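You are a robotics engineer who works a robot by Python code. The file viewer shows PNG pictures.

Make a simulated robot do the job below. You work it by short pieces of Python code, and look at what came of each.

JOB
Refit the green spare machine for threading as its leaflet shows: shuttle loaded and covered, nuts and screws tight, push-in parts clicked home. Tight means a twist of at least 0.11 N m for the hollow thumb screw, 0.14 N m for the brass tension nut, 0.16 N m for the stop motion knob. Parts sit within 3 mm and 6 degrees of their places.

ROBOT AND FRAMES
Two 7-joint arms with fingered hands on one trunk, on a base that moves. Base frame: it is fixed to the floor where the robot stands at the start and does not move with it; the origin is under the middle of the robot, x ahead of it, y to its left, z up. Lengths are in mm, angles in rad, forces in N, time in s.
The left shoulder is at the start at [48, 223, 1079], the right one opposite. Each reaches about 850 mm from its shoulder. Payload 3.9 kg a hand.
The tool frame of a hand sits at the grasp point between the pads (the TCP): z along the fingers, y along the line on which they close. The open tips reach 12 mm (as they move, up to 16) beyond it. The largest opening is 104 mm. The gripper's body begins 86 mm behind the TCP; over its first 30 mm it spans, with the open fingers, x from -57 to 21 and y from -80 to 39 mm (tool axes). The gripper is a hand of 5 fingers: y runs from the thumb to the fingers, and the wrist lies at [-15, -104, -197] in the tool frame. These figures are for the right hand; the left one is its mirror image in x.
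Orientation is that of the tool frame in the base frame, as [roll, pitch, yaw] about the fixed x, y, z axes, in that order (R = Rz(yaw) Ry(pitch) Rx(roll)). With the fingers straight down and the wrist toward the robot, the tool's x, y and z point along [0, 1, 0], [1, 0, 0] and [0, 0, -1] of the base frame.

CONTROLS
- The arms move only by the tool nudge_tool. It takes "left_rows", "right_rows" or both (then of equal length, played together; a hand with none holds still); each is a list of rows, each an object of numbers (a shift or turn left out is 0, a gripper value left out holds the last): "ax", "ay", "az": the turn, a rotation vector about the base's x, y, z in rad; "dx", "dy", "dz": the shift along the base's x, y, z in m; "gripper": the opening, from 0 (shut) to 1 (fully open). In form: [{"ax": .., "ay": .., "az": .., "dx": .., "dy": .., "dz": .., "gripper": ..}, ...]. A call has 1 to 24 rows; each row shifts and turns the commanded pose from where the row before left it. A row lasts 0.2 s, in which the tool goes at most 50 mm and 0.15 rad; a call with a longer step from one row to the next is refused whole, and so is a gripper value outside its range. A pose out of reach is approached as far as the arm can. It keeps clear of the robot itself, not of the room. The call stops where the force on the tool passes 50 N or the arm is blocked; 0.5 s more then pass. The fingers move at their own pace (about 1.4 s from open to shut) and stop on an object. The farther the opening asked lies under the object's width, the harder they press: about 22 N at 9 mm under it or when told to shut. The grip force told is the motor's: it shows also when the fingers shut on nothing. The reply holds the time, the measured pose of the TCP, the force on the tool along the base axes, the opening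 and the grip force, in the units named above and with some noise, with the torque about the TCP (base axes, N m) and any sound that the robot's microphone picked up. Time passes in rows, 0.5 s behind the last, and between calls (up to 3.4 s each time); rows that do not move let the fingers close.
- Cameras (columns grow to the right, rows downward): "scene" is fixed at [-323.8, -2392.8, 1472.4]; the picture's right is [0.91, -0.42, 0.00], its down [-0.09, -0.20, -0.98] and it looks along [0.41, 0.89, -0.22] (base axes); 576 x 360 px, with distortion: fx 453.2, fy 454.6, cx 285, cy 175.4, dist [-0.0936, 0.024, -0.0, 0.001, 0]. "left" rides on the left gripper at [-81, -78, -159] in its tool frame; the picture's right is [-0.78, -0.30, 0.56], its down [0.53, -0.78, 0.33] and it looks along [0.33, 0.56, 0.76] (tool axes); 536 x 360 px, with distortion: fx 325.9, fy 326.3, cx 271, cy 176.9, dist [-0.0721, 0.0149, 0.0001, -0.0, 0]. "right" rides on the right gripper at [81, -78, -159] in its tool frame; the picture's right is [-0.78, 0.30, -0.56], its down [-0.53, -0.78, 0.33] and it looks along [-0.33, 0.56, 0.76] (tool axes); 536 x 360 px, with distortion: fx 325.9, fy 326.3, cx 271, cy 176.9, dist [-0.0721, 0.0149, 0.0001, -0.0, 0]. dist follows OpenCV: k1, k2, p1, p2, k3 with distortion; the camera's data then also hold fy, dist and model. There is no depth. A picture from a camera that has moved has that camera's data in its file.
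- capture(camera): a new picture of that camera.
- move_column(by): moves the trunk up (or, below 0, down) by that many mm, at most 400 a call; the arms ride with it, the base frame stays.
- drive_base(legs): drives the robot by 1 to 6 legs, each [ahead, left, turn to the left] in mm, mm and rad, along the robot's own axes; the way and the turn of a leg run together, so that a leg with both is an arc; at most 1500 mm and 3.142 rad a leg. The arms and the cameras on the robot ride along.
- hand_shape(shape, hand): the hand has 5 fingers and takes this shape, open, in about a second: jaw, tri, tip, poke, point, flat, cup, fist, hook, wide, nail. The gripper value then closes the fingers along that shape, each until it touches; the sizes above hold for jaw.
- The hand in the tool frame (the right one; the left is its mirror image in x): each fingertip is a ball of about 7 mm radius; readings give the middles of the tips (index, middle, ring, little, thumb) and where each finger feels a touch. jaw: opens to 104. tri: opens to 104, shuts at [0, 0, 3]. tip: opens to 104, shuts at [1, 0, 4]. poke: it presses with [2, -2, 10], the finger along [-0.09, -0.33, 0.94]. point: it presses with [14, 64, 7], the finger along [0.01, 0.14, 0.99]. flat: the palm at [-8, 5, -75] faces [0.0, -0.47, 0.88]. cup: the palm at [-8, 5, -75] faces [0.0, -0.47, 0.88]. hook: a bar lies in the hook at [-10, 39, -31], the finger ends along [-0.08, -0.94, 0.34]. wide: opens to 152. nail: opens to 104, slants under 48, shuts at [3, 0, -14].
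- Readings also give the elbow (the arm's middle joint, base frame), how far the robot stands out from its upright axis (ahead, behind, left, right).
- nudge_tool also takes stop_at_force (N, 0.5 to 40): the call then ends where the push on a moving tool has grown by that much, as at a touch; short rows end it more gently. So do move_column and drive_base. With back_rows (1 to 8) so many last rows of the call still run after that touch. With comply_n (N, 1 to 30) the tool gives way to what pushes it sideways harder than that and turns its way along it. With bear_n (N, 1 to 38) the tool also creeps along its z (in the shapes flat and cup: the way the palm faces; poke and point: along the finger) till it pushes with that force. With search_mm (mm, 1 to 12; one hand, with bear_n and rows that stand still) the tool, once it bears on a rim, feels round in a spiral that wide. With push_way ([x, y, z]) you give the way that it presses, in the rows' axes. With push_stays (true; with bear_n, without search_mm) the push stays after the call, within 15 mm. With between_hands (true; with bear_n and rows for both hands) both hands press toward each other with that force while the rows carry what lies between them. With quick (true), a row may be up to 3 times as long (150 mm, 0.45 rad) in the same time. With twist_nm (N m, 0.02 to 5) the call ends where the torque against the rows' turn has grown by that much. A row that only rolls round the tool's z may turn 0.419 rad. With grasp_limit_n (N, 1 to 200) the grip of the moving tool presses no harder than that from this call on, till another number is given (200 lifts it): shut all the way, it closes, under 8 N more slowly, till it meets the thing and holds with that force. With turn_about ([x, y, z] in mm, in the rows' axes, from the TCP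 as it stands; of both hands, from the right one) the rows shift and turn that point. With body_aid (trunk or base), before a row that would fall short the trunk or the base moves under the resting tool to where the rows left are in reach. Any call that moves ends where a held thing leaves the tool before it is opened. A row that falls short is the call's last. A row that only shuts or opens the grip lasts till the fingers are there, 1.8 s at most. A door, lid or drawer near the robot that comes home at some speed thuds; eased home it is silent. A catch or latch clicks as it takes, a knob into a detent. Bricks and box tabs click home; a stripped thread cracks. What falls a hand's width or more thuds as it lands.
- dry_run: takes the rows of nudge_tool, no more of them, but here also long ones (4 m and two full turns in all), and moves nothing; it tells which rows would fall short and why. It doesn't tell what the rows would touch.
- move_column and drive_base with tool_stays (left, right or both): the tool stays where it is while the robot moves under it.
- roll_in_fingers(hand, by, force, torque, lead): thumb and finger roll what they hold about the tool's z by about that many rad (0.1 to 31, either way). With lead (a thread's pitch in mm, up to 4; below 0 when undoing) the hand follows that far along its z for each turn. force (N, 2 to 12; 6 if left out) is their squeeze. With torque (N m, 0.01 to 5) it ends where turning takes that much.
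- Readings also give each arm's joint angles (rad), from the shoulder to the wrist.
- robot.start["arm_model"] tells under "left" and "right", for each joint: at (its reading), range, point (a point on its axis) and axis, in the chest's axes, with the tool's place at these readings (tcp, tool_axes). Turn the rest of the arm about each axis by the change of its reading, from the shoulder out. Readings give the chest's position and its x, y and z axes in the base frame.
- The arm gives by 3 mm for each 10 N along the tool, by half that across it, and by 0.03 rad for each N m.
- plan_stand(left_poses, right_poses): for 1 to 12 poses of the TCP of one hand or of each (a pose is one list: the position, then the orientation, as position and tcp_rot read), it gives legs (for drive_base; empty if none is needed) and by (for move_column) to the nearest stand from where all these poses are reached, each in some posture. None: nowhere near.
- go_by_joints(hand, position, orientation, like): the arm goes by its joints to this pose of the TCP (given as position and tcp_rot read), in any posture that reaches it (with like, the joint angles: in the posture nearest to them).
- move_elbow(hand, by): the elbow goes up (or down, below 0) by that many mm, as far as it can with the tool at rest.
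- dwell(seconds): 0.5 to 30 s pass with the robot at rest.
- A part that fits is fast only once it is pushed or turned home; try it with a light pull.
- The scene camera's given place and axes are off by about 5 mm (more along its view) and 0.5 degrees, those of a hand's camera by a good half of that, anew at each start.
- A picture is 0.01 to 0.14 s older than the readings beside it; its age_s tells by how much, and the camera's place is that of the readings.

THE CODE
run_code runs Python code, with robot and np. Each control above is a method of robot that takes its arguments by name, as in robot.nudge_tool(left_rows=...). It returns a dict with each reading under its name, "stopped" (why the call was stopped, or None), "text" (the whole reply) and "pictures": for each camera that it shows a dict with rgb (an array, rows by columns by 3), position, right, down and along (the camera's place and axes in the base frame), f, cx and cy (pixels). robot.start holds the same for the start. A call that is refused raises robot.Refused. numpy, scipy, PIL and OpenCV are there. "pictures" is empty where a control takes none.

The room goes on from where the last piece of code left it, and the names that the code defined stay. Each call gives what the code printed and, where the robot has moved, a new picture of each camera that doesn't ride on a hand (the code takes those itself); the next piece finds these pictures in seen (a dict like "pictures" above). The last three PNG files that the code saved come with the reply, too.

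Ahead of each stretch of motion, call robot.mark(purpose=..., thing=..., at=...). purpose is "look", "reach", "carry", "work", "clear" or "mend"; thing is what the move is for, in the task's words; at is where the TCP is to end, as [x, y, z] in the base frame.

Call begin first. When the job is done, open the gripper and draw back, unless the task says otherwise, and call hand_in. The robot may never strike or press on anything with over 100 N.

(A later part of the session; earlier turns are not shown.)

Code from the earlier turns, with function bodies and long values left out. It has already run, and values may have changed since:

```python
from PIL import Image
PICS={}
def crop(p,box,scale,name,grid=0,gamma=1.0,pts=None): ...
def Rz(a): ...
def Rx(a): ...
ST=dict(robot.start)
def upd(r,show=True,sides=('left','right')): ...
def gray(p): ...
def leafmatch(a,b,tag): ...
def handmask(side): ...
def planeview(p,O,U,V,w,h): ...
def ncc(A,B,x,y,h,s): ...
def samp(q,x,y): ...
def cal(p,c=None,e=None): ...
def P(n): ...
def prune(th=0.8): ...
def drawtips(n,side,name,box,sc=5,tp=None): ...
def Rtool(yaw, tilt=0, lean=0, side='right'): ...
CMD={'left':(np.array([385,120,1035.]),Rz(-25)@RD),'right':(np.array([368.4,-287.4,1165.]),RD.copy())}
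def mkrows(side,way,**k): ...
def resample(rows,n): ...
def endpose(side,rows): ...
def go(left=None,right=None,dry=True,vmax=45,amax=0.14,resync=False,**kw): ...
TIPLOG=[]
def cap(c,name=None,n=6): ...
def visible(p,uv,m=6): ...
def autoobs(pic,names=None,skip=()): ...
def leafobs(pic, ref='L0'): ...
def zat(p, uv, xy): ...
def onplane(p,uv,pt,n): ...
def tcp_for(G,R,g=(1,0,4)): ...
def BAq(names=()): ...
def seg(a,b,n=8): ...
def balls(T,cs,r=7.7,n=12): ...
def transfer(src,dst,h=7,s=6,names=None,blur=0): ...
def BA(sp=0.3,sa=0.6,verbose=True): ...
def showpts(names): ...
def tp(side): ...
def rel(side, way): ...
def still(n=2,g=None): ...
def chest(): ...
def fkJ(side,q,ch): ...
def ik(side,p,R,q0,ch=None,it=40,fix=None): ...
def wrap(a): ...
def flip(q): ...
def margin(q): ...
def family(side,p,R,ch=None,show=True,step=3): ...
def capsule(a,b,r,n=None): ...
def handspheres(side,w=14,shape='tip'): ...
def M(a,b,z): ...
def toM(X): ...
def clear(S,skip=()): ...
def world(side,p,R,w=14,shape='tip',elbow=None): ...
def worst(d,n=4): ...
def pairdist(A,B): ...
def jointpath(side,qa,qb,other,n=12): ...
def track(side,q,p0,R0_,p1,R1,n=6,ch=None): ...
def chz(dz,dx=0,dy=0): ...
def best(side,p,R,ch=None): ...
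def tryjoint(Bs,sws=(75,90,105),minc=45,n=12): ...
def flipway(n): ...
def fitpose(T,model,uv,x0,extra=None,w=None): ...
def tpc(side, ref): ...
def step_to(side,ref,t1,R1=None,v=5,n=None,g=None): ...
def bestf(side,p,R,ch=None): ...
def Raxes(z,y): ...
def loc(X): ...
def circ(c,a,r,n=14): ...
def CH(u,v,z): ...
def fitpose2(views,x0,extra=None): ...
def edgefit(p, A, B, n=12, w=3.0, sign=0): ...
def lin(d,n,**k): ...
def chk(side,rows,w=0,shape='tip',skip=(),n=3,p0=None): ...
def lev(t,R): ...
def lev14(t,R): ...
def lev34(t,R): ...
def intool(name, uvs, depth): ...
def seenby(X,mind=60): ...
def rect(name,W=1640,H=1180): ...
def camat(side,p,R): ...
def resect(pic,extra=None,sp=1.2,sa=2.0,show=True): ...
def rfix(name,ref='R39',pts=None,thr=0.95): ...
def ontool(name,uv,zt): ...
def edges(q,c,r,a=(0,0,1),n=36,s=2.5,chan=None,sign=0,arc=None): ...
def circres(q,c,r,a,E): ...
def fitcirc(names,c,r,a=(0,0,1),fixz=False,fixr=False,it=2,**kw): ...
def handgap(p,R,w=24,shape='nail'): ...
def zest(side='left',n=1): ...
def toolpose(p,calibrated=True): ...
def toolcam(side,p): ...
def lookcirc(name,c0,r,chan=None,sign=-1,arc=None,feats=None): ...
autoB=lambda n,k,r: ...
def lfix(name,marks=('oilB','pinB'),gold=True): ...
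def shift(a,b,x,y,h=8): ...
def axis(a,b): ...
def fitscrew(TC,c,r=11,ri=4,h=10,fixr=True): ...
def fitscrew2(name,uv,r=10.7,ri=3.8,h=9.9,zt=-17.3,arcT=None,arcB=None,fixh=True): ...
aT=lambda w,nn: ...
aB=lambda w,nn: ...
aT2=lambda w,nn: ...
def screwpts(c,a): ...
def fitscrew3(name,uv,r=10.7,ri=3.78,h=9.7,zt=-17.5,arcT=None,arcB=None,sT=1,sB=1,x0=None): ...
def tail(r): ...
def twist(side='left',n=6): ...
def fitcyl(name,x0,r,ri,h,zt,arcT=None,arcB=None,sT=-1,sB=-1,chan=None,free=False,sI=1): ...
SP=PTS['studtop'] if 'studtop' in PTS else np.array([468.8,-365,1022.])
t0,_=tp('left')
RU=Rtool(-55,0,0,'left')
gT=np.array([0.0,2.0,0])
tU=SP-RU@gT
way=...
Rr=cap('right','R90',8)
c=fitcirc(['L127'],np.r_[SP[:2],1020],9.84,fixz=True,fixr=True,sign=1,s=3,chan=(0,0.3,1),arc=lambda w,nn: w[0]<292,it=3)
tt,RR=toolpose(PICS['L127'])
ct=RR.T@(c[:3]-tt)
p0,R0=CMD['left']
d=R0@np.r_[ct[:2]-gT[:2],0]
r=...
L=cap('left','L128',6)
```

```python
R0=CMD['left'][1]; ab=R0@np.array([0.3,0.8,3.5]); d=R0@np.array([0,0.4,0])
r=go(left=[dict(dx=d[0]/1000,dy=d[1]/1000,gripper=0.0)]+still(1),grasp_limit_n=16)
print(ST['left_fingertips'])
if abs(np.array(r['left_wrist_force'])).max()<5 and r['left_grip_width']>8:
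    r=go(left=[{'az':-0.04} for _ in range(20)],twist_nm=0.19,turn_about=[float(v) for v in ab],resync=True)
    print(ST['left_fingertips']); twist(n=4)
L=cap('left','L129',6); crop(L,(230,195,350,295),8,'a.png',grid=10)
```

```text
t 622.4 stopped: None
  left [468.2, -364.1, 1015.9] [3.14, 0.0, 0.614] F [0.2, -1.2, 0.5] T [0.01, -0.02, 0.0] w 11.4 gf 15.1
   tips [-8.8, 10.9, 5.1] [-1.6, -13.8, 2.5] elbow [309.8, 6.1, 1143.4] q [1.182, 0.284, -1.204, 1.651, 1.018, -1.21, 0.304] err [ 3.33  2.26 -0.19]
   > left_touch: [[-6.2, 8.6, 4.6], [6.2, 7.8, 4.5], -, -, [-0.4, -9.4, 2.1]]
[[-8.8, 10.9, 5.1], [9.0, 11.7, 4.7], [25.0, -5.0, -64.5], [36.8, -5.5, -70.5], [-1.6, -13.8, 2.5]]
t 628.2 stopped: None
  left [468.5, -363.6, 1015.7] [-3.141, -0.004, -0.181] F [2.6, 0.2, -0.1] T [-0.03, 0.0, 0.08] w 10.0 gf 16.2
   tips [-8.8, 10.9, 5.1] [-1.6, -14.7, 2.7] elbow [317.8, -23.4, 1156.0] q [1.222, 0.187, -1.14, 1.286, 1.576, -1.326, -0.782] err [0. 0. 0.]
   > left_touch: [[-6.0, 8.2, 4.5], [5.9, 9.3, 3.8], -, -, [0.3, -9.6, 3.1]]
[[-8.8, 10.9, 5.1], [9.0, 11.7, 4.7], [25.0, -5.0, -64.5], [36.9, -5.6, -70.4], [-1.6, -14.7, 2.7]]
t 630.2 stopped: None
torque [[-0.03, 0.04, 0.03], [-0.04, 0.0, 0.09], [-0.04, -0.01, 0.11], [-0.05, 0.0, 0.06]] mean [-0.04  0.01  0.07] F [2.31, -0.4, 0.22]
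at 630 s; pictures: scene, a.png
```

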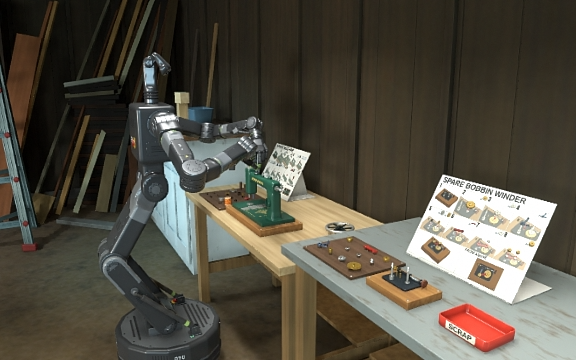

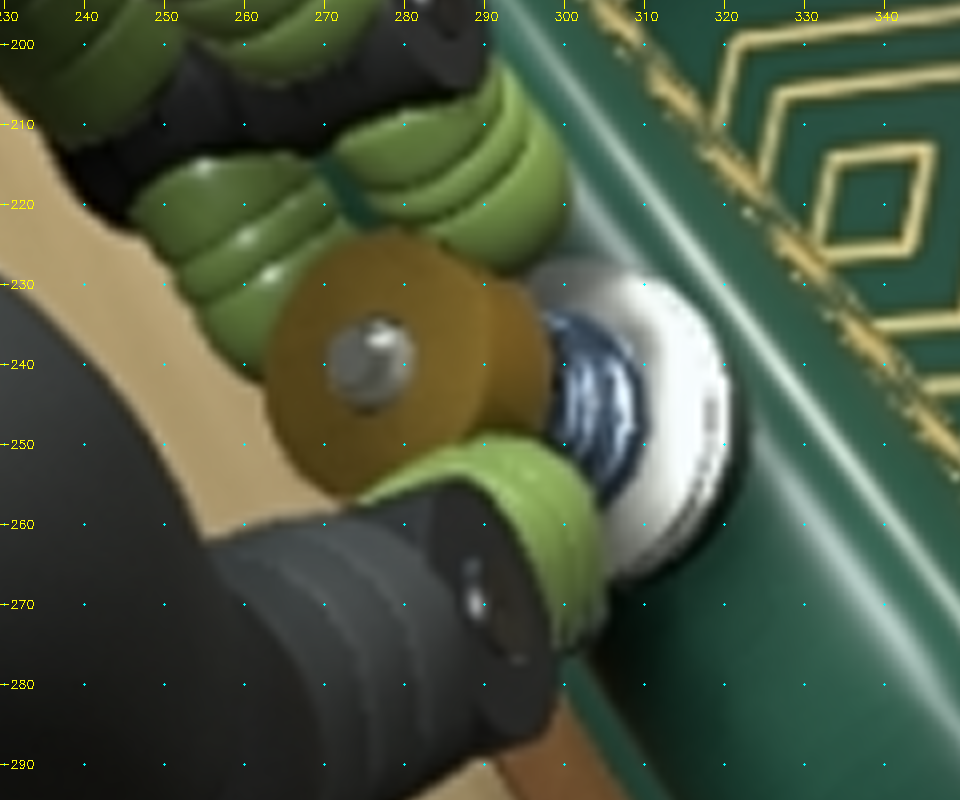

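```python
R0=CMD['left'][1]; ab=R0@np.array([0.3,0.8,3.5])
rows=[{'az':-0.04} for _ in range(14)]
ok=chk('left',rows,10,'tri',skip=('stud',)); print(handgap(CMD['left'][0],Rz(-32)@R0,10,'tri'))
if ok:
    r=go(left=rows,twist_nm=0.12,turn_about=[float(v) for v in ab],resync=True)
    print(ST['left_fingertips']); twist(n=5)
    L=cap('left','L130',6); crop(L,(230,195,350,295),8,'a.png',grid=10)
```

```text
14 rows; least clearance [('head', (17, 1)), ('arm', (17, 14)), ('tscrew', (25, 1)), ('pbar', (28, 1)), ('nbar', (29, 1))]
every row is in reach
85.18549070930912
t 635.0 stopped: None
  left [469.3, -367.2, 1014.9] [-3.141, 0.0, -0.742] F [4.1, -7.6, 0.2] T [0.02, 0.07, -0.04] w 8.6 gf 15.5
   tips [-8.8, 10.9, 5.1] [11.2, -7.0, -1.0] elbow [329.1, -92.1, 1178.2] q [1.3, -0.016, -1.131, 0.887, 1.723, -1.649, -1.431] err [0. 0. 0.]
   > left_touch: [[-7.5, 6.9, 3.8], [5.4, 5.3, 3.3], -, -, [7.3, -5.4, -2.5]]
[[-8.8, 10.9, 5.1], [8.1, 8.1, 3.2], [25.0, -5.0, -64.5], [36.9, -5.6, -70.4], [11.2, -7.0, -1.0]]
t 637.6 stopped: None
torque [[-0.02, 0.04, -0.05], [-0.03, 0.08, -0.02], [-0.02, 0.08, -0.06], [0.0, 0.05, -0.02], [-0.01, 0.05, -0.01]] mean [-0.02  0.06 -0.03] F [3.49, -8.5, 0.02]
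at 638 s; pictures: scene, a.png
```

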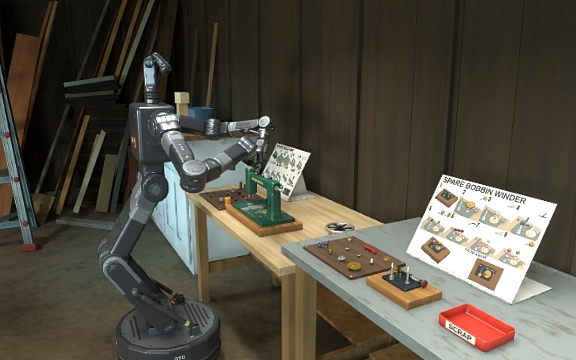

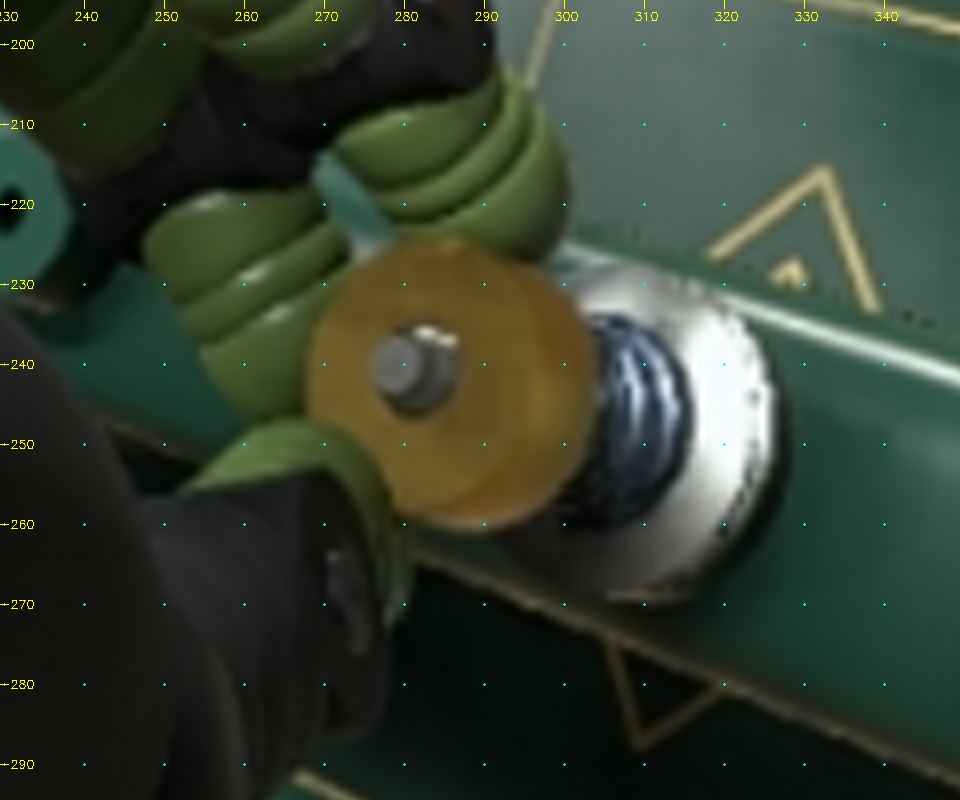

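```python
robot.mark(purpose='mend',thing='brass tension nut',at=[470,-365,1004])
r=go(left=[{'gripper':0.30}],grasp_limit_n=200)
t0,_=tp('left'); R0=CMD['left'][1]; print(t0)
RU=Rtool(-50,0,0,'left'); gT=np.array([-1.7,-1.0,0]); tU=SP-RU@gT; tU[2]=1046
way=rel('left',[(t0+[0,0,20],R0,None,10),(tU,RU,None,30)])
r=go(left=mkrows('left',way,amax=0.15))
Rr=cap('right','R91',16)
r=robot.hand_shape(shape='nail',hand='left'); upd(r,sides=('left',))
r=go(left=[{'gripper':0.28}]+lin((0,0,-30),3))
L=cap('left','L131',8); Rr=cap('right','R92',16); crop(L,(230,195,350,295),8,'a.png',grid=10); print(toolpose(L)[0],ST['left_fingertips'])
c=fitcirc(['L131'],np.r_[SP[:2],1020],9.84,fixz=True,fixr=True,sign=1,s=3,chan=(0,0.3,1),arc=lambda w,nn: w[0]<280 and w[1]<255,it=3)
tt,RR=toolpose(PICS['L131']); ct=RR.T@(c[:3]-tt); print(ct)
Image.fromarray(np.hstack([crop(PICS[k],(235,168,275,202),11,None,grid=5) for k in('R88','R90','R91')])).save('b.png')
for k in('R85','R86','R88','R90','R91','R92'):
    im=PICS[k]['rgb']; y=(im[...,0]-im[...,2]); 
    pr=y[179:192,246:272].mean(0); pr=pr-np.percentile(pr,10); pr=np.clip(pr,0,None); xs=np.arange(246,272)
    b=(im[...,2]-im[...,0])[181:189,232:254].mean(0); b=np.clip(b,0,None)
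    print(k,(pr*xs).sum()/pr.sum(), (b*np.arange(232,254)).sum()/b.sum())
```

```text
t 639.7 stopped: None
  left [469.2, -367.6, 1015.9] [3.141, 0.001, -0.744] F [0.9, 0.0, 0.8] T [-0.03, 0.01, 0.01] w 32.2 gf 0.0
   tips [-7.6, 23.4, 3.4] [-1.0, -24.1, 3.5] elbow [327.8, -96.1, 1180.9] q [1.304, -0.03, -1.131, 0.864, 1.721, -1.653, -1.443] err [-0.1 -0.4  1. ]
   > left_mean force: [1.87, -1.97, 0.26]
   > right_mean force: [-0.01, 0.22, -0.04]
[ 469.03 -367.72 1016.62]
t 642.8 stopped: None
  left [471.6, -360.3, 1045.8] [3.141, -0.001, 0.7] F [-0.7, 0.5, 0.1] T [-0.01, 0.0, 0.0] w 32.2 gf 0.1
   tips [-7.6, 23.4, 3.4] [-1.0, -24.1, 3.5] elbow [312.7, 4.0, 1158.2] q [1.225, 0.279, -1.18, 1.679, 0.997, -1.285, 0.412] err [0.63 3.81 1.52]
t 643.6 stopped: None
  left [471.8, -360.2, 1046.0] [3.141, -0.003, 0.694] F [0.7, -0.7, 0.2] T [-0.01, 0.0, -0.01] w 99.7 gf 0.1
t 646.2 stopped: None
  left [471.0, -359.4, 1015.4] [3.141, -0.003, 0.694] F [-0.4, -1.2, 0.1] T [-0.04, -0.04, 0.01] w 29.0 gf 0.0
   tips [-1.6, 21.8, -14.0] [-2.4, -21.6, -15.5] elbow [308.6, 5.3, 1136.4] q [1.173, 0.286, -1.206, 1.67, 0.953, -1.237, 0.398] err [0.03 4.71 1.12]
[ 470.5  -360.73 1016.48] [[-1.6, 21.8, -14.0], [9.0, -3.5, -47.1], [25.1, -6.9, -54.7], [35.0, -7.5, -60.7], [-2.4, -21.6, -15.5]]
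circle [ 467.36 -365.4  1020.      9.84] rms px 0.16 {'L131': 16}
[-5.4   1.57 -3.54]
R85 261.5546279178937 243.96939273891573
R86 258.7875651658674 243.42983075290627
R88 258.75316506400304 243.4692661331517
R90 258.67635404275813 243.51242950857406
R91 258.7268648831542 243.5036600301917
R92 258.6741105551199 243.5022388280995
at 646 s; pictures: scene, a.png, b.png
```

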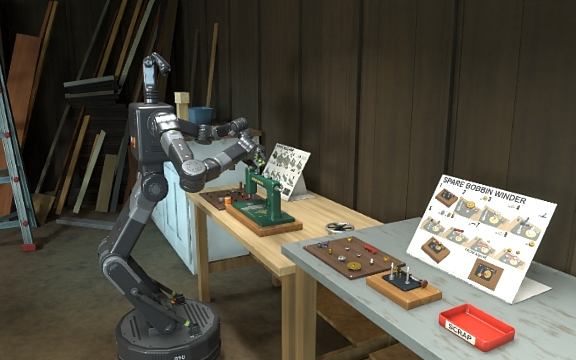

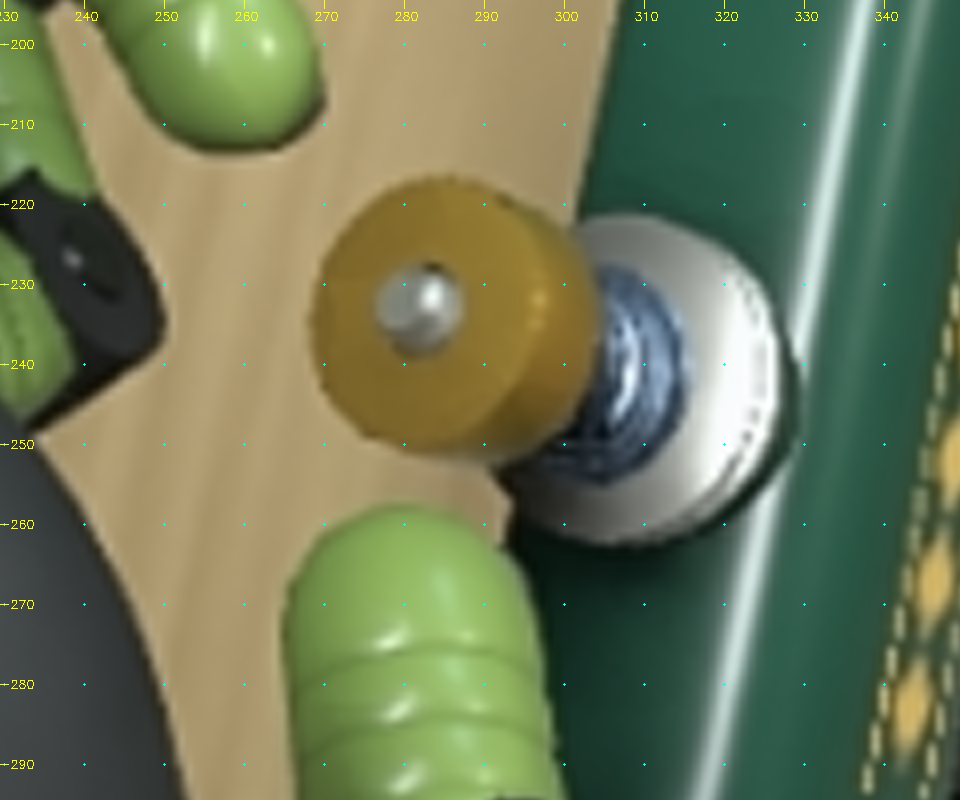

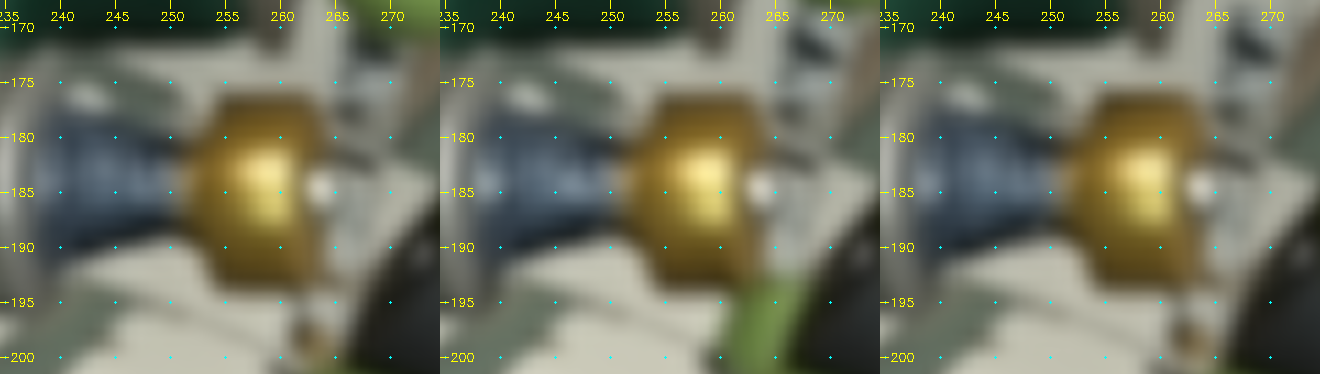

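```python
p0,R0=CMD['left']; d=R0@np.r_[ct[:2]-gT[:2],0]
robot.mark(purpose='work',thing='brass tension nut',at=[470,-365,1005])
r=go(left=mkrows('left',[(p0+d+[0,0,-3],R0,None,6),(p0+d+[0,0,-10.9],R0,None,8)])+[{'gripper':0.0}]+still(1),grasp_limit_n=7)
L=cap('left','L132',6); crop(L,(230,195,350,295),8,'a.png',grid=10)
c=fitcirc(['L132'],np.r_[SP[:2],1020],9.84,fixz=True,fixr=True,sign=1,s=3,chan=(0,0.3,1),arc=lambda w,nn: w[0]<262 and 226<w[1]<252,it=3)
tt,RR=toolpose(PICS['L132']); ct=RR.T@(c[:3]-tt); print(ct, RR.T@np.array(ST['left_mean force']))
```

```text
t 648.6 stopped: None
  left [468.6, -365.4, 1005.2] [3.141, -0.003, 0.694] F [0.3, -0.5, 1.0] T [-0.02, 0.04, 0.02] w 14.4 gf 3.1
   tips [-2.4, 14.7, -13.0] [-3.4, -16.3, -15.2] elbow [308.1, 3.2, 1139.1] q [1.169, 0.278, -1.234, 1.662, 0.939, -1.213, 0.415] err [-1.19  3.07  1.82]
   > left_mean force: [0.18, -1.04, 0.7]
   > left_touch: [[-0.6, 8.6, -10.5], -, -, -, [-1.1, -9.8, -12.3]]
   > right_mean force: [-0.23, 0.05, 0.13]
circle [ 467.   -365.42 1020.      9.84] rms px 0.09 {'L132': 9}
[ -0.12  -1.31 -14.7 ] [-0.53  0.91 -0.7 ]
at 649 s; pictures: scene, a.png
```

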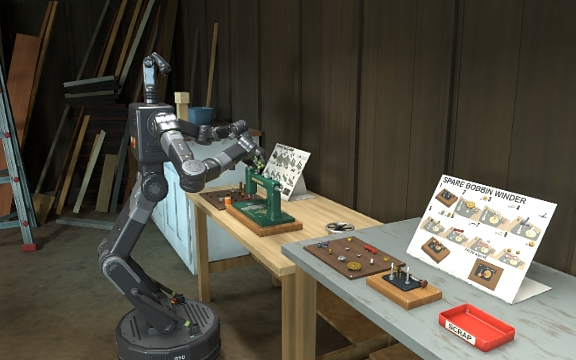

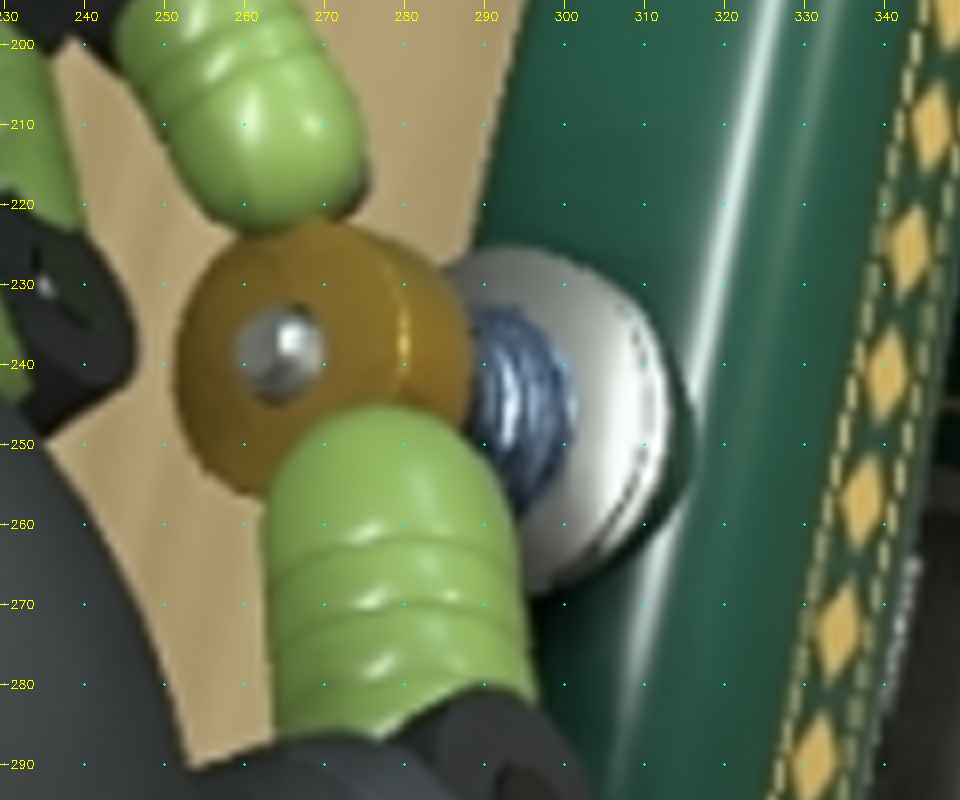

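```python
R0=CMD['left'][1]; d=R0@np.array([1.1,0.2,0])
r=go(left=[dict(dx=d[0]/1000,dy=d[1]/1000)]+[{'gripper':0.0}]+still(1),grasp_limit_n=200)
ab=R0@np.array([-1.6,-1.1,-10])
if abs(np.array(r['left_wrist_force'])).max()<4 and r['left_grip_width']>8:
    r=go(left=[{'az':-0.03} for _ in range(8)],twist_nm=0.18,turn_about=[float(v) for v in ab])
    print(ST['left_fingertips']); twist(n=4)
L=cap('left','L133',6); crop(L,(230,195,350,295),8,'a.png',grid=10)
```

```text
t 649.7 stopped: None
  left [469.0, -365.3, 1005.2] [-3.14, -0.005, 0.693] F [-2.2, -1.5, 1.5] T [0.01, -0.05, 0.0] w 13.4 gf 19.7
   tips [-2.4, 14.7, -13.0] [-3.4, -16.3, -15.2] elbow [308.7, 7.5, 1140.9] q [1.169, 0.278, -1.232, 1.658, 0.942, -1.211, 0.41] err [-1.76  2.61  1.82]
   > left_mean force: [-2.08, -1.17, 0.36]
   > left_touch: [[0.3, 9.4, -8.7], -, -, -, [-0.3, -9.8, -8.9]]
   > right_mean force: [-0.25, -0.04, -0.13]
t 651.7 stopped: None
  left [469.7, -364.7, 1004.1] [-3.141, -0.001, 0.459] F [-1.2, -2.3, 0.7] T [0.04, -0.01, 0.08] w 13.1 gf 21.7
   tips [-2.4, 14.7, -13.0] [-6.3, -16.5, -15.2] elbow [307.8, 8.5, 1141.3] q [1.178, 0.284, -1.215, 1.587, 1.131, -1.152, 0.087] err [-1.06  3.21  0.72]
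   > left_touch: [[-1.1, 9.4, -8.7], -, -, -, [-3.0, -9.7, -7.4]]
[[-2.4, 14.7, -13.0], [9.2, -2.5, -58.5], [24.8, -4.2, -66.5], [37.8, -5.7, -70.4], [-6.3, -16.5, -15.2]]
t 653.7 stopped: None
torque [[0.03, -0.05, 0.1], [0.04, 0.0, 0.12], [0.06, 0.05, 0.19], [0.04, 0.0, 0.17]] mean [0.04 0.   0.14] F [-1.63, -2.01, 0.55]
at 654 s; pictures: scene, a.png
```

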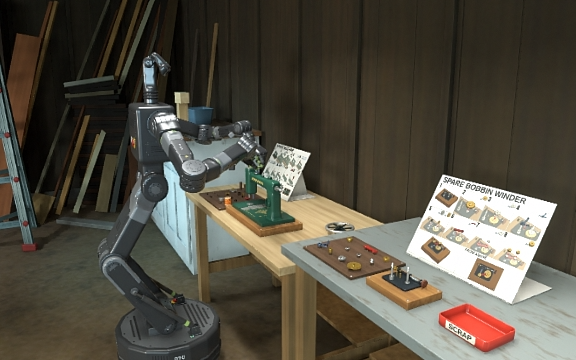

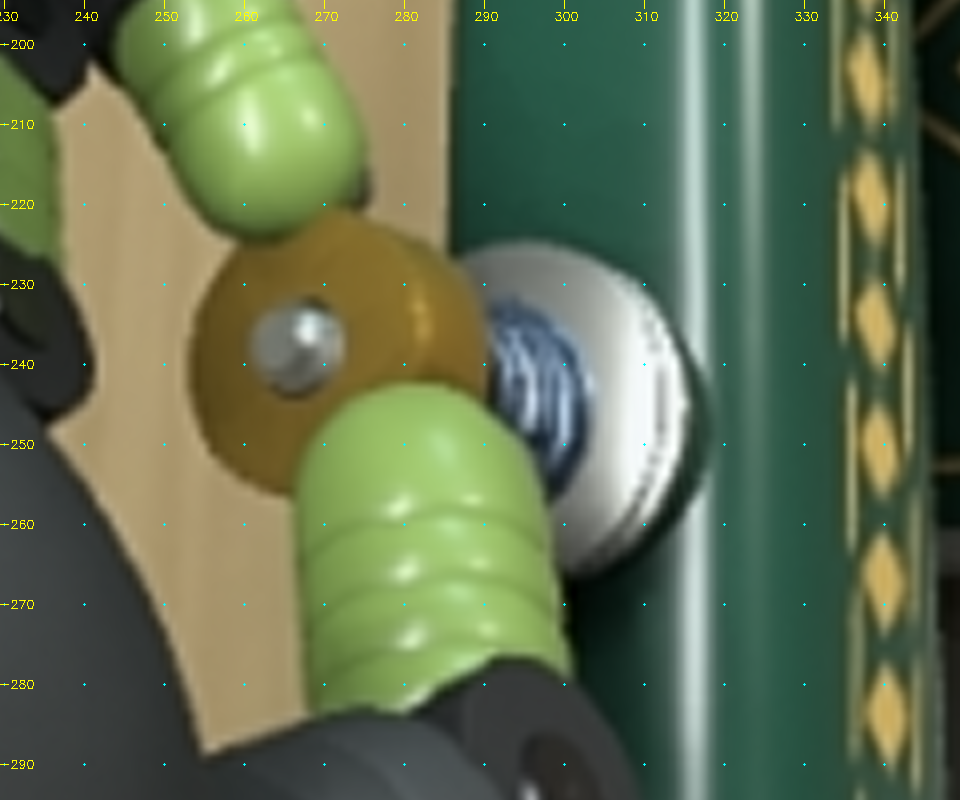

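```python
R0=CMD['left'][1]; ab=R0@np.array([-1.6,-1.1,-10])
r=go(left=[{'az':-0.03} for _ in range(5)],turn_about=[float(v) for v in ab])
print(ST['left_fingertips']); twist(n=8)
L=cap('left','L134',6); crop(L,(230,195,350,295),8,'a.png',grid=10)
```

```text
t 655.1 stopped: None
  left [466.2, -365.3, 1004.7] [-3.139, -0.003, 0.314] F [-6.7, -2.6, 0.1] T [-0.01, -0.07, 0.13] w 12.5 gf 21.5
   tips [-2.4, 14.7, -13.0] [-3.9, -14.0, -15.2] elbow [310.2, 2.2, 1141.4] q [1.183, 0.274, -1.204, 1.532, 1.25, -1.152, -0.122] err [-4.56  2.61  1.32]
   > left_touch: [[0.9, 9.4, -7.6], -, -, -, [-0.4, -9.9, -6.8]]
[[-2.4, 14.7, -13.0], [9.2, -2.5, -58.5], [24.8, -4.2, -66.5], [37.8, -5.7, -70.4], [-3.9, -14.0, -15.2]]
t 659.1 stopped: None
torque [[0.04, -0.06, 0.11], [-0.01, -0.05, 0.12], [0.06, -0.02, 0.12], [0.0, -0.06, 0.11], [0.03, -0.06, 0.12], [-0.02, -0.06, 0.11], [0.01, -0.03, 0.1], [0.02, -0.03, 0.1]] mean [ 0.02 -0.05  0.11] F [-7.7, -1.97, 0.39]
at 659 s; pictures: scene, a.png
```

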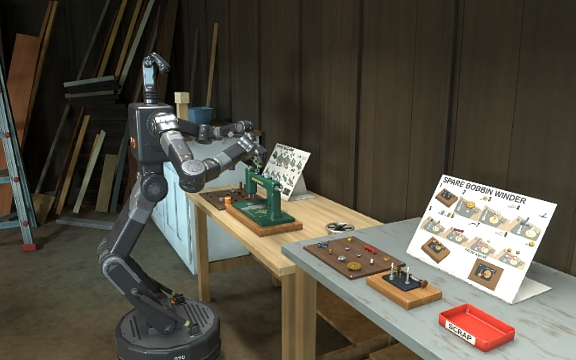

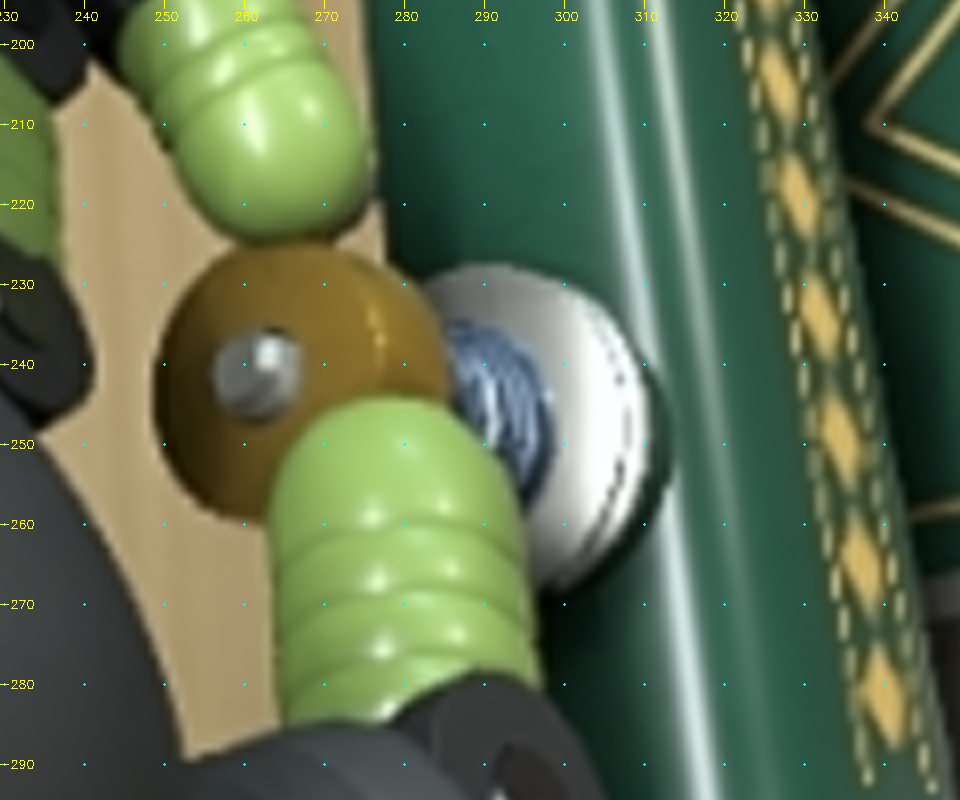

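```python
def nutpos(name,n=6):
    L=cap('left',name,n); tt,RR=toolpose(L); T=P(name)
    c=fitcirc([name],np.r_[SP[:2]+[-1.3,-0.3],1020],9.84,fixz=True,fixr=True,sign=1,s=4,chan=(0,0.3,1),arc=lambda w,nn: nn[0]<-0.45,it=3)
    ct=RR.T@(c[:3]-tt); print('nut in tool',ct); return ct
r=go(left=[{'gripper':0.22}],grasp_limit_n=200)
ct=nutpos('L135')
crop(PICS['L135'],(230,195,350,295),8,'a.png',grid=10)
```

```text
t 660.9 stopped: None
  left [466.9, -366.1, 1004.0] [-3.14, -0.005, 0.314] F [-0.1, -0.1, -0.2] T [0.02, 0.0, 0.01] w 23.3 gf 0.1
   tips [-2.7, 18.9, -13.5] [-1.9, -19.3, -14.7] elbow [310.2, 2.2, 1141.4] q [1.182, 0.274, -1.206, 1.534, 1.244, -1.15, -0.12] err [-3.86  1.81  0.62]
   > left_mean force: [-2.5, -0.08, 0.79]
   > right_mean force: [-0.1, -0.02, 0.02]
circle [ 467.69 -364.09 1020.      9.84] rms px 0.10 {'L135': 14}
nut in tool [  1.35  -1.98 -14.75]
at 661 s; pictures: scene, a.png
```

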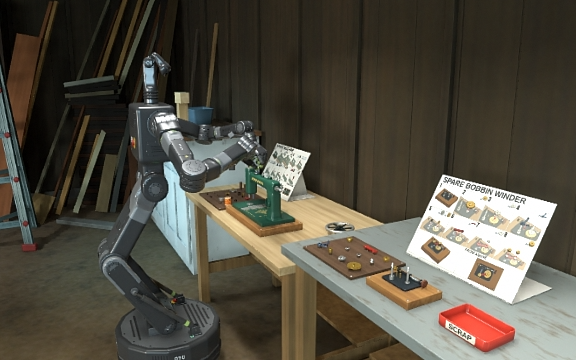

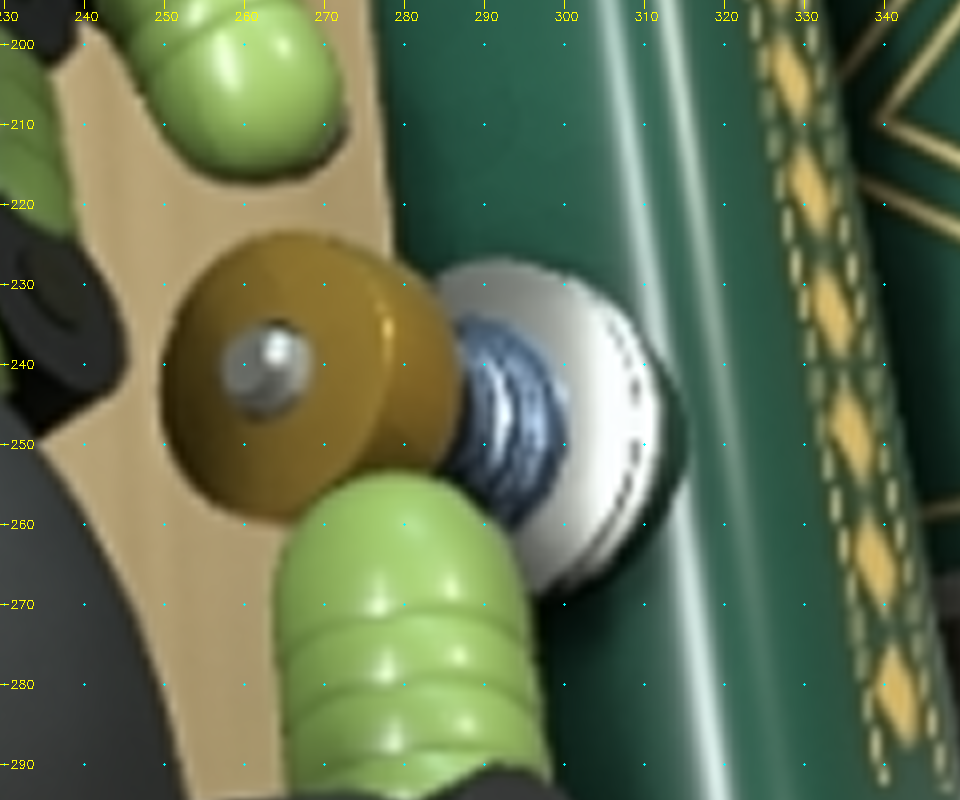

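```python
R0=CMD['left'][1]; d=R0@np.array([3.5,-0.8,-1.2])
r=go(left=lin(d,2))
ct=nutpos('L136')
crop(PICS['L136'],(230,195,350,295),8,'a.png',grid=10); print(ST['robot x, y, heading'],ST['chest position'])
```

```text
t 661.6 stopped: None
  left [472.9, -361.8, 1005.7] [-3.14, -0.005, 0.314] F [-0.5, -0.1, 0.5] T [0.03, -0.03, 0.03] w 22.6 gf 0.2
   tips [-2.7, 18.9, -13.5] [-1.9, -19.3, -14.7] elbow [313.1, 4.2, 1142.6] q [1.187, 0.276, -1.199, 1.518, 1.257, -1.152, -0.14] err [-0.95  4.29  1.12]
circle [ 469.51 -364.92 1020.      9.84] rms px 0.11 {'L136': 14}
nut in tool [ -4.22  -0.35 -12.72]
[1.2, -285.7, -0.007] [-28.8, -291.6, 1258.3]
at 662 s; pictures: scene, a.png
```

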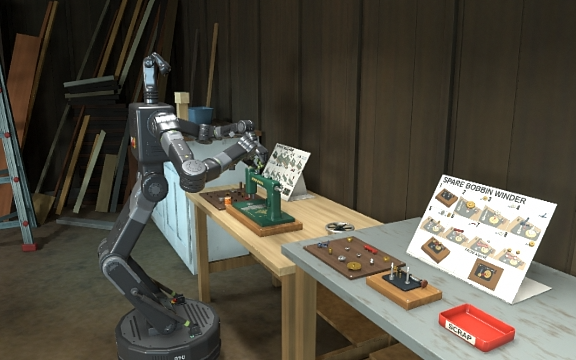

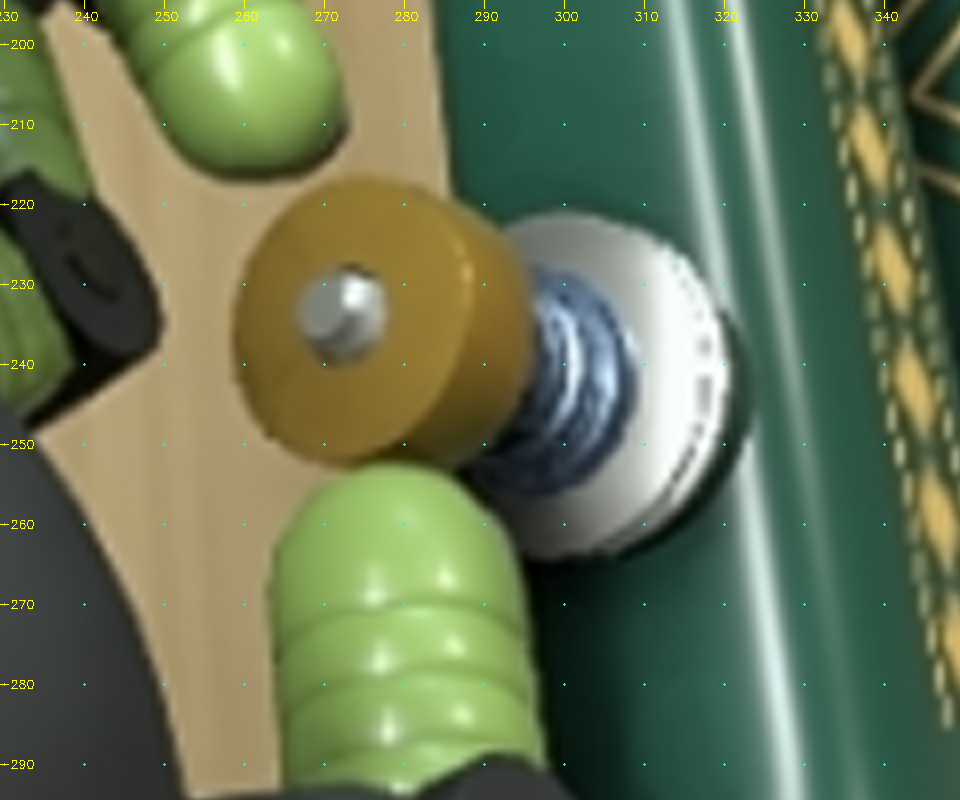

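```python
R0=CMD['left'][1]; d=R0@np.array([-0.9,0.4,0])
r=go(left=lin(d,1)+[{'gripper':0.0}],grasp_limit_n=7)
r=go(left=[{'gripper':0.0}]+still(2),grasp_limit_n=200)
ct=nutpos('L137')
ab=R0@np.array([-3.4,-1.0,-9])
if abs(np.array(r['left_wrist_force'])).max()<4.5 and r['left_grip_width']>8:
    r=go(left=[{'az':-0.08} for _ in range(4)],twist_nm=0.165,turn_about=[float(v) for v in ab])
    print(ST['left_fingertips']); twist(n=8)
ct=nutpos('L138')
Image.fromarray(np.hstack([crop(PICS[k],(230,190,330,300),6,None,grid=10) for k in('L137','L138')])).save('a.png')
```

```text
t 663.1 stopped: None
  left [473.0, -365.3, 1004.9] [-3.139, -0.005, 0.312] F [0.5, -2.2, 0.5] T [0.02, -0.01, 0.03] w 16.3 gf 2.7
   tips [-3.4, 14.0, -13.4] [-3.3, -17.2, -16.4] elbow [310.1, 4.1, 1144.3] q [1.187, 0.274, -1.199, 1.52, 1.255, -1.152, -0.138] err [-0.12  1.44  0.32]
   > left_touch: [[-1.7, 9.3, -12.9], -, -, -, [-2.9, -10.4, -12.6]]
t 664.2 stopped: None
  left [472.9, -362.6, 1005.5] [-3.14, -0.005, 0.314] F [1.0, -0.2, 1.7] T [0.01, 0.02, 0.01] w 13.5 gf 20.1
   tips [-3.5, 13.8, -12.6] [-3.3, -15.4, -14.8] elbow [313.5, 2.6, 1148.3] q [1.187, 0.274, -1.199, 1.52, 1.257, -1.154, -0.138] err [-0.22  4.14  0.92]
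   > left_mean force: [0.88, -1.04, 0.97]
   > left_touch: [[-3.4, 8.5, -8.9], -, -, -, [-4.4, -10.0, -9.5]]
   > right_mean force: [0.25, -0.01, 0.08]
circle [ 468.01 -365.31 1020.      9.84] rms px 0.44 {'L137': 13}
nut in tool [ -4.29  -1.18 -12.43]
t 665.7 stopped: stopped in row 4 (left hand): the torque grew by the amount asked; the commanded pose is now the measured one
  left [472.7, -364.8, 1007.7] [-3.139, 0.002, 0.062] F [0.8, 2.0, 0.8] T [-0.01, 0.01, 0.14] w 13.3 gf 22.0
   tips [-5.6, 14.1, -12.6] [-4.1, -16.5, -14.6] elbow [314.2, -12.7, 1144.9] q [1.197, 0.229, -1.169, 1.386, 1.442, -1.215, -0.49] err [0. 0. 0.]
   > left_touch: [[-5.6, 8.8, -8.2], -, -, -, [-2.2, -9.6, -9.2]]
   > stopped in row 4 (left hand): the torque grew by the amount asked; the commanded pose is now the measured one
[[-5.6, 14.1, -12.6], [9.0, -1.7, -58.9], [24.5, -3.3, -66.4], [37.5, -4.7, -70.0], [-4.1, -16.5, -14.6]]
t 669.8 stopped: None
torque [[0.05, 0.0, 0.15], [0.04, -0.01, 0.09], [0.07, 0.0, 0.12], [0.03, -0.04, 0.1], [0.06, 0.0, 0.1], [0.03, 0.01, 0.11], [-0.01, 0.01, 0.02], [0.03, -0.03, 0.03]] mean [ 0.04 -0.01  0.09] F [-1.32, 2.34, 1.14]
circle [ 468.1  -364.66 1020.      9.84] rms px 0.79 {'L138': 13}
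nut in tool [ -3.98  -1.05 -11.89]
at 670 s; pictures: scene, a.png
```

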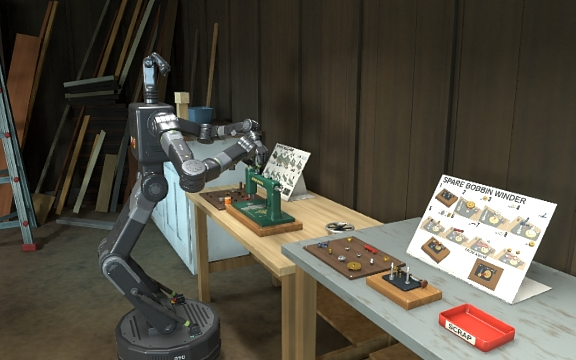

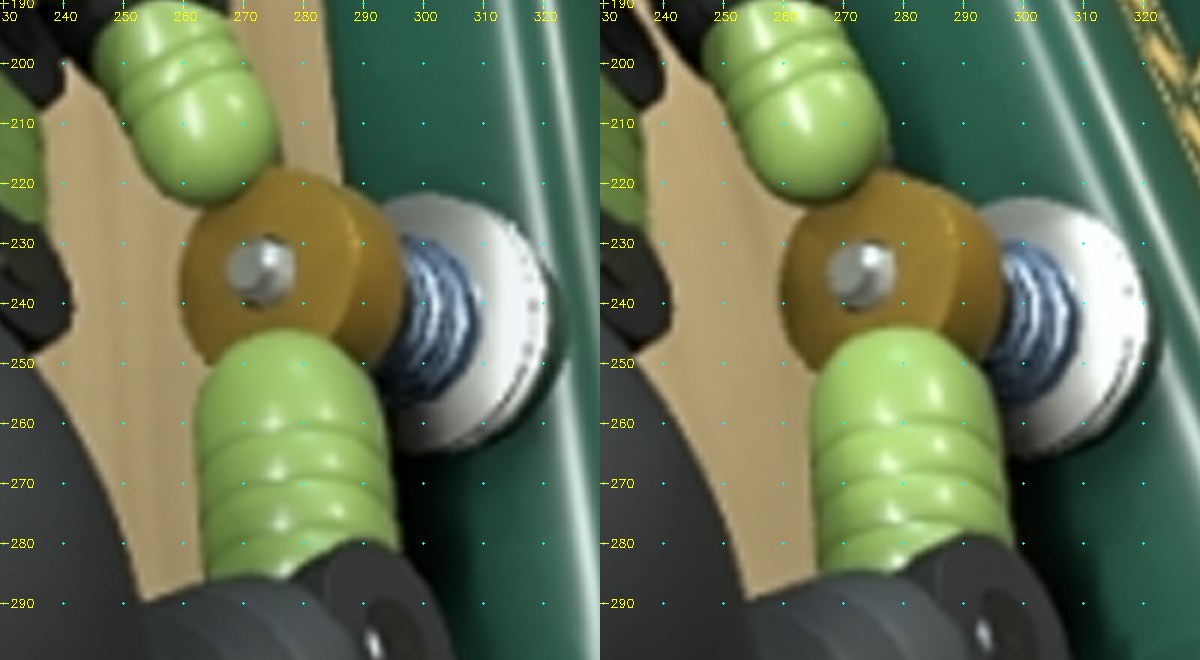

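```python
R0=CMD['left'][1]; ab=R0@np.array([-3.8,-1.0,-9])
r=go(left=[{'az':-0.09} for _ in range(4)],twist_nm=0.15,turn_about=[float(v) for v in ab])
print(ST['left_fingertips']); twist(n=3)
Rr=cap('right','R93',10); ct=nutpos('L139'); crop(PICS['L139'],(230,195,350,295),8,'a.png',grid=10)
```

```text
t 671.4 stopped: None
  left [472.6, -366.9, 1006.3] [3.14, 0.006, -0.308] F [0.1, -0.6, 1.7] T [0.02, 0.02, 0.05] w 12.5 gf 22.2
   tips [-3.7, 13.5, -13.1] [-6.0, -16.3, -14.5] elbow [322.5, -43.1, 1155.9] q [1.227, 0.129, -1.134, 1.162, 1.627, -1.391, -0.962] err [-0.1 -2.1 -1.4]
   > left_touch: [[-1.9, 9.0, -6.6], -, -, -, [-4.7, -11.8, -7.9]]
[[-3.7, 13.5, -13.1], [9.0, -1.7, -58.9], [24.5, -3.3, -66.4], [37.5, -4.7, -70.0], [-6.0, -16.3, -14.5]]
t 672.9 stopped: None
torque [[0.02, 0.02, 0.07], [0.03, -0.02, 0.08], [0.01, -0.01, 0.07]] mean [ 0.02 -0.    0.07] F [0.23, -0.06, 2.23]
circle [ 468.95 -363.69 1020.      9.84] rms px 1.22 {'L139': 14}
nut in tool [ -3.84  -0.94 -11.03]
at 673 s; pictures: scene, a.png
```

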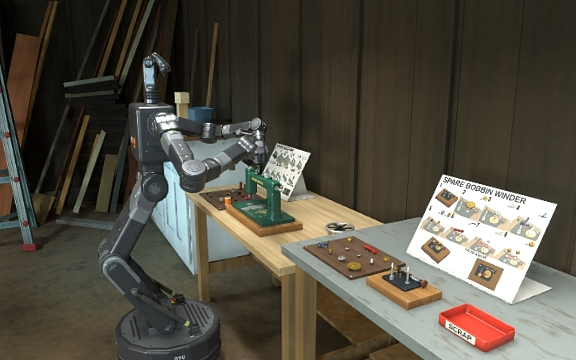

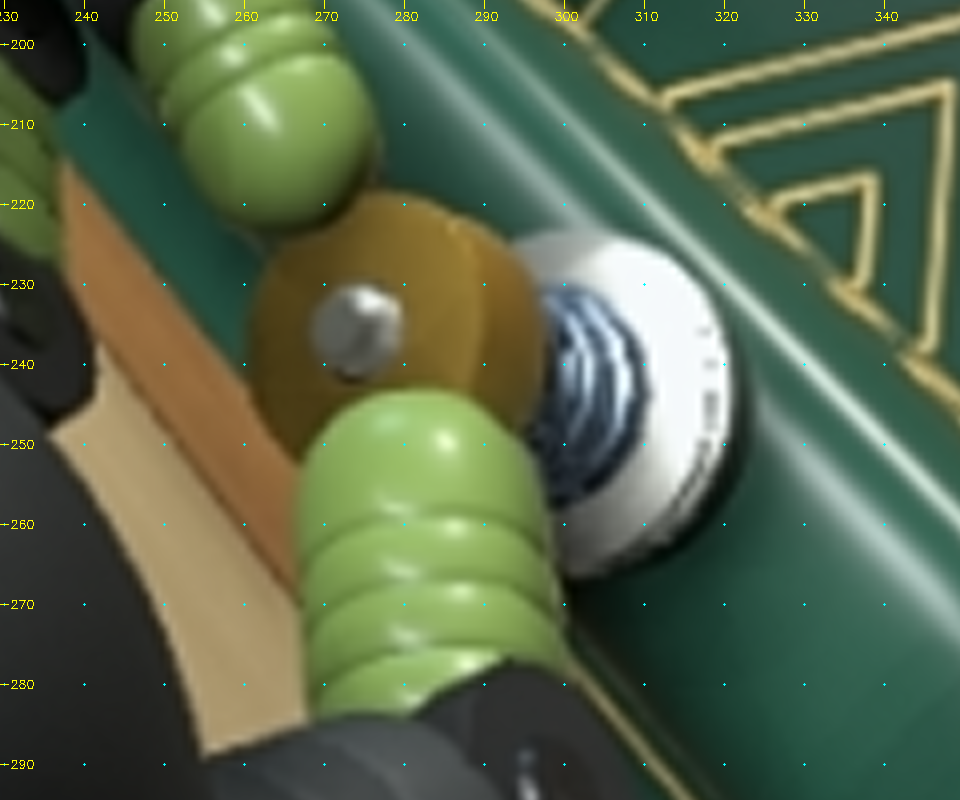

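```python
R0=CMD['left'][1]; ab=R0@np.array([-3.8,-1.0,-9])
r=go(left=[{'az':-0.025} for _ in range(14)],twist_nm=0.09,turn_about=[float(v) for v in ab])
print(ST['left_fingertips']); twist(n=8)
ct=nutpos('L140'); crop(PICS['L140'],(230,195,350,295),8,'a.png',grid=10)
```

```text
t 675.5 stopped: stopped in row 7 (left hand): the torque grew by the amount asked; the commanded pose is now the measured one
  left [472.3, -366.4, 1007.8] [-3.141, 0.008, -0.461] F [-0.4, 2.9, 1.1] T [0.03, -0.01, 0.13] w 12.3 gf 22.5
   tips [-3.7, 13.5, -13.1] [-3.8, -16.4, -14.1] elbow [323.1, -61.5, 1162.2] q [1.248, 0.075, -1.131, 1.056, 1.669, -1.484, -1.136] err [0. 0. 0.]
   > left_touch: [[-1.8, 9.1, -7.3], -, -, -, [-0.5, -10.9, -6.5]]
   > stopped in row 7 (left hand): the torque grew by the amount asked; the commanded pose is now the measured one
[[-3.7, 13.5, -13.1], [9.0, -1.7, -58.9], [24.5, -3.3, -66.4], [37.5, -4.7, -70.0], [-3.8, -16.4, -14.1]]
t 679.5 stopped: None
torque [[0.02, 0.0, 0.16], [0.04, -0.01, 0.16], [0.02, -0.01, 0.1], [0.02, -0.02, 0.13], [0.05, 0.02, 0.12], [0.0, 0.01, 0.17], [-0.01, 0.03, 0.15], [0.0, 0.02, 0.13]] mean [0.02 0.01 0.14] F [-0.87, 2.6, 0.62]
circle [ 469.83 -365.12 1020.      9.84] rms px 1.36 {'L140': 14}
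nut in tool [ -3.14  -1.06 -10.07]
at 680 s; pictures: scene, a.png
```

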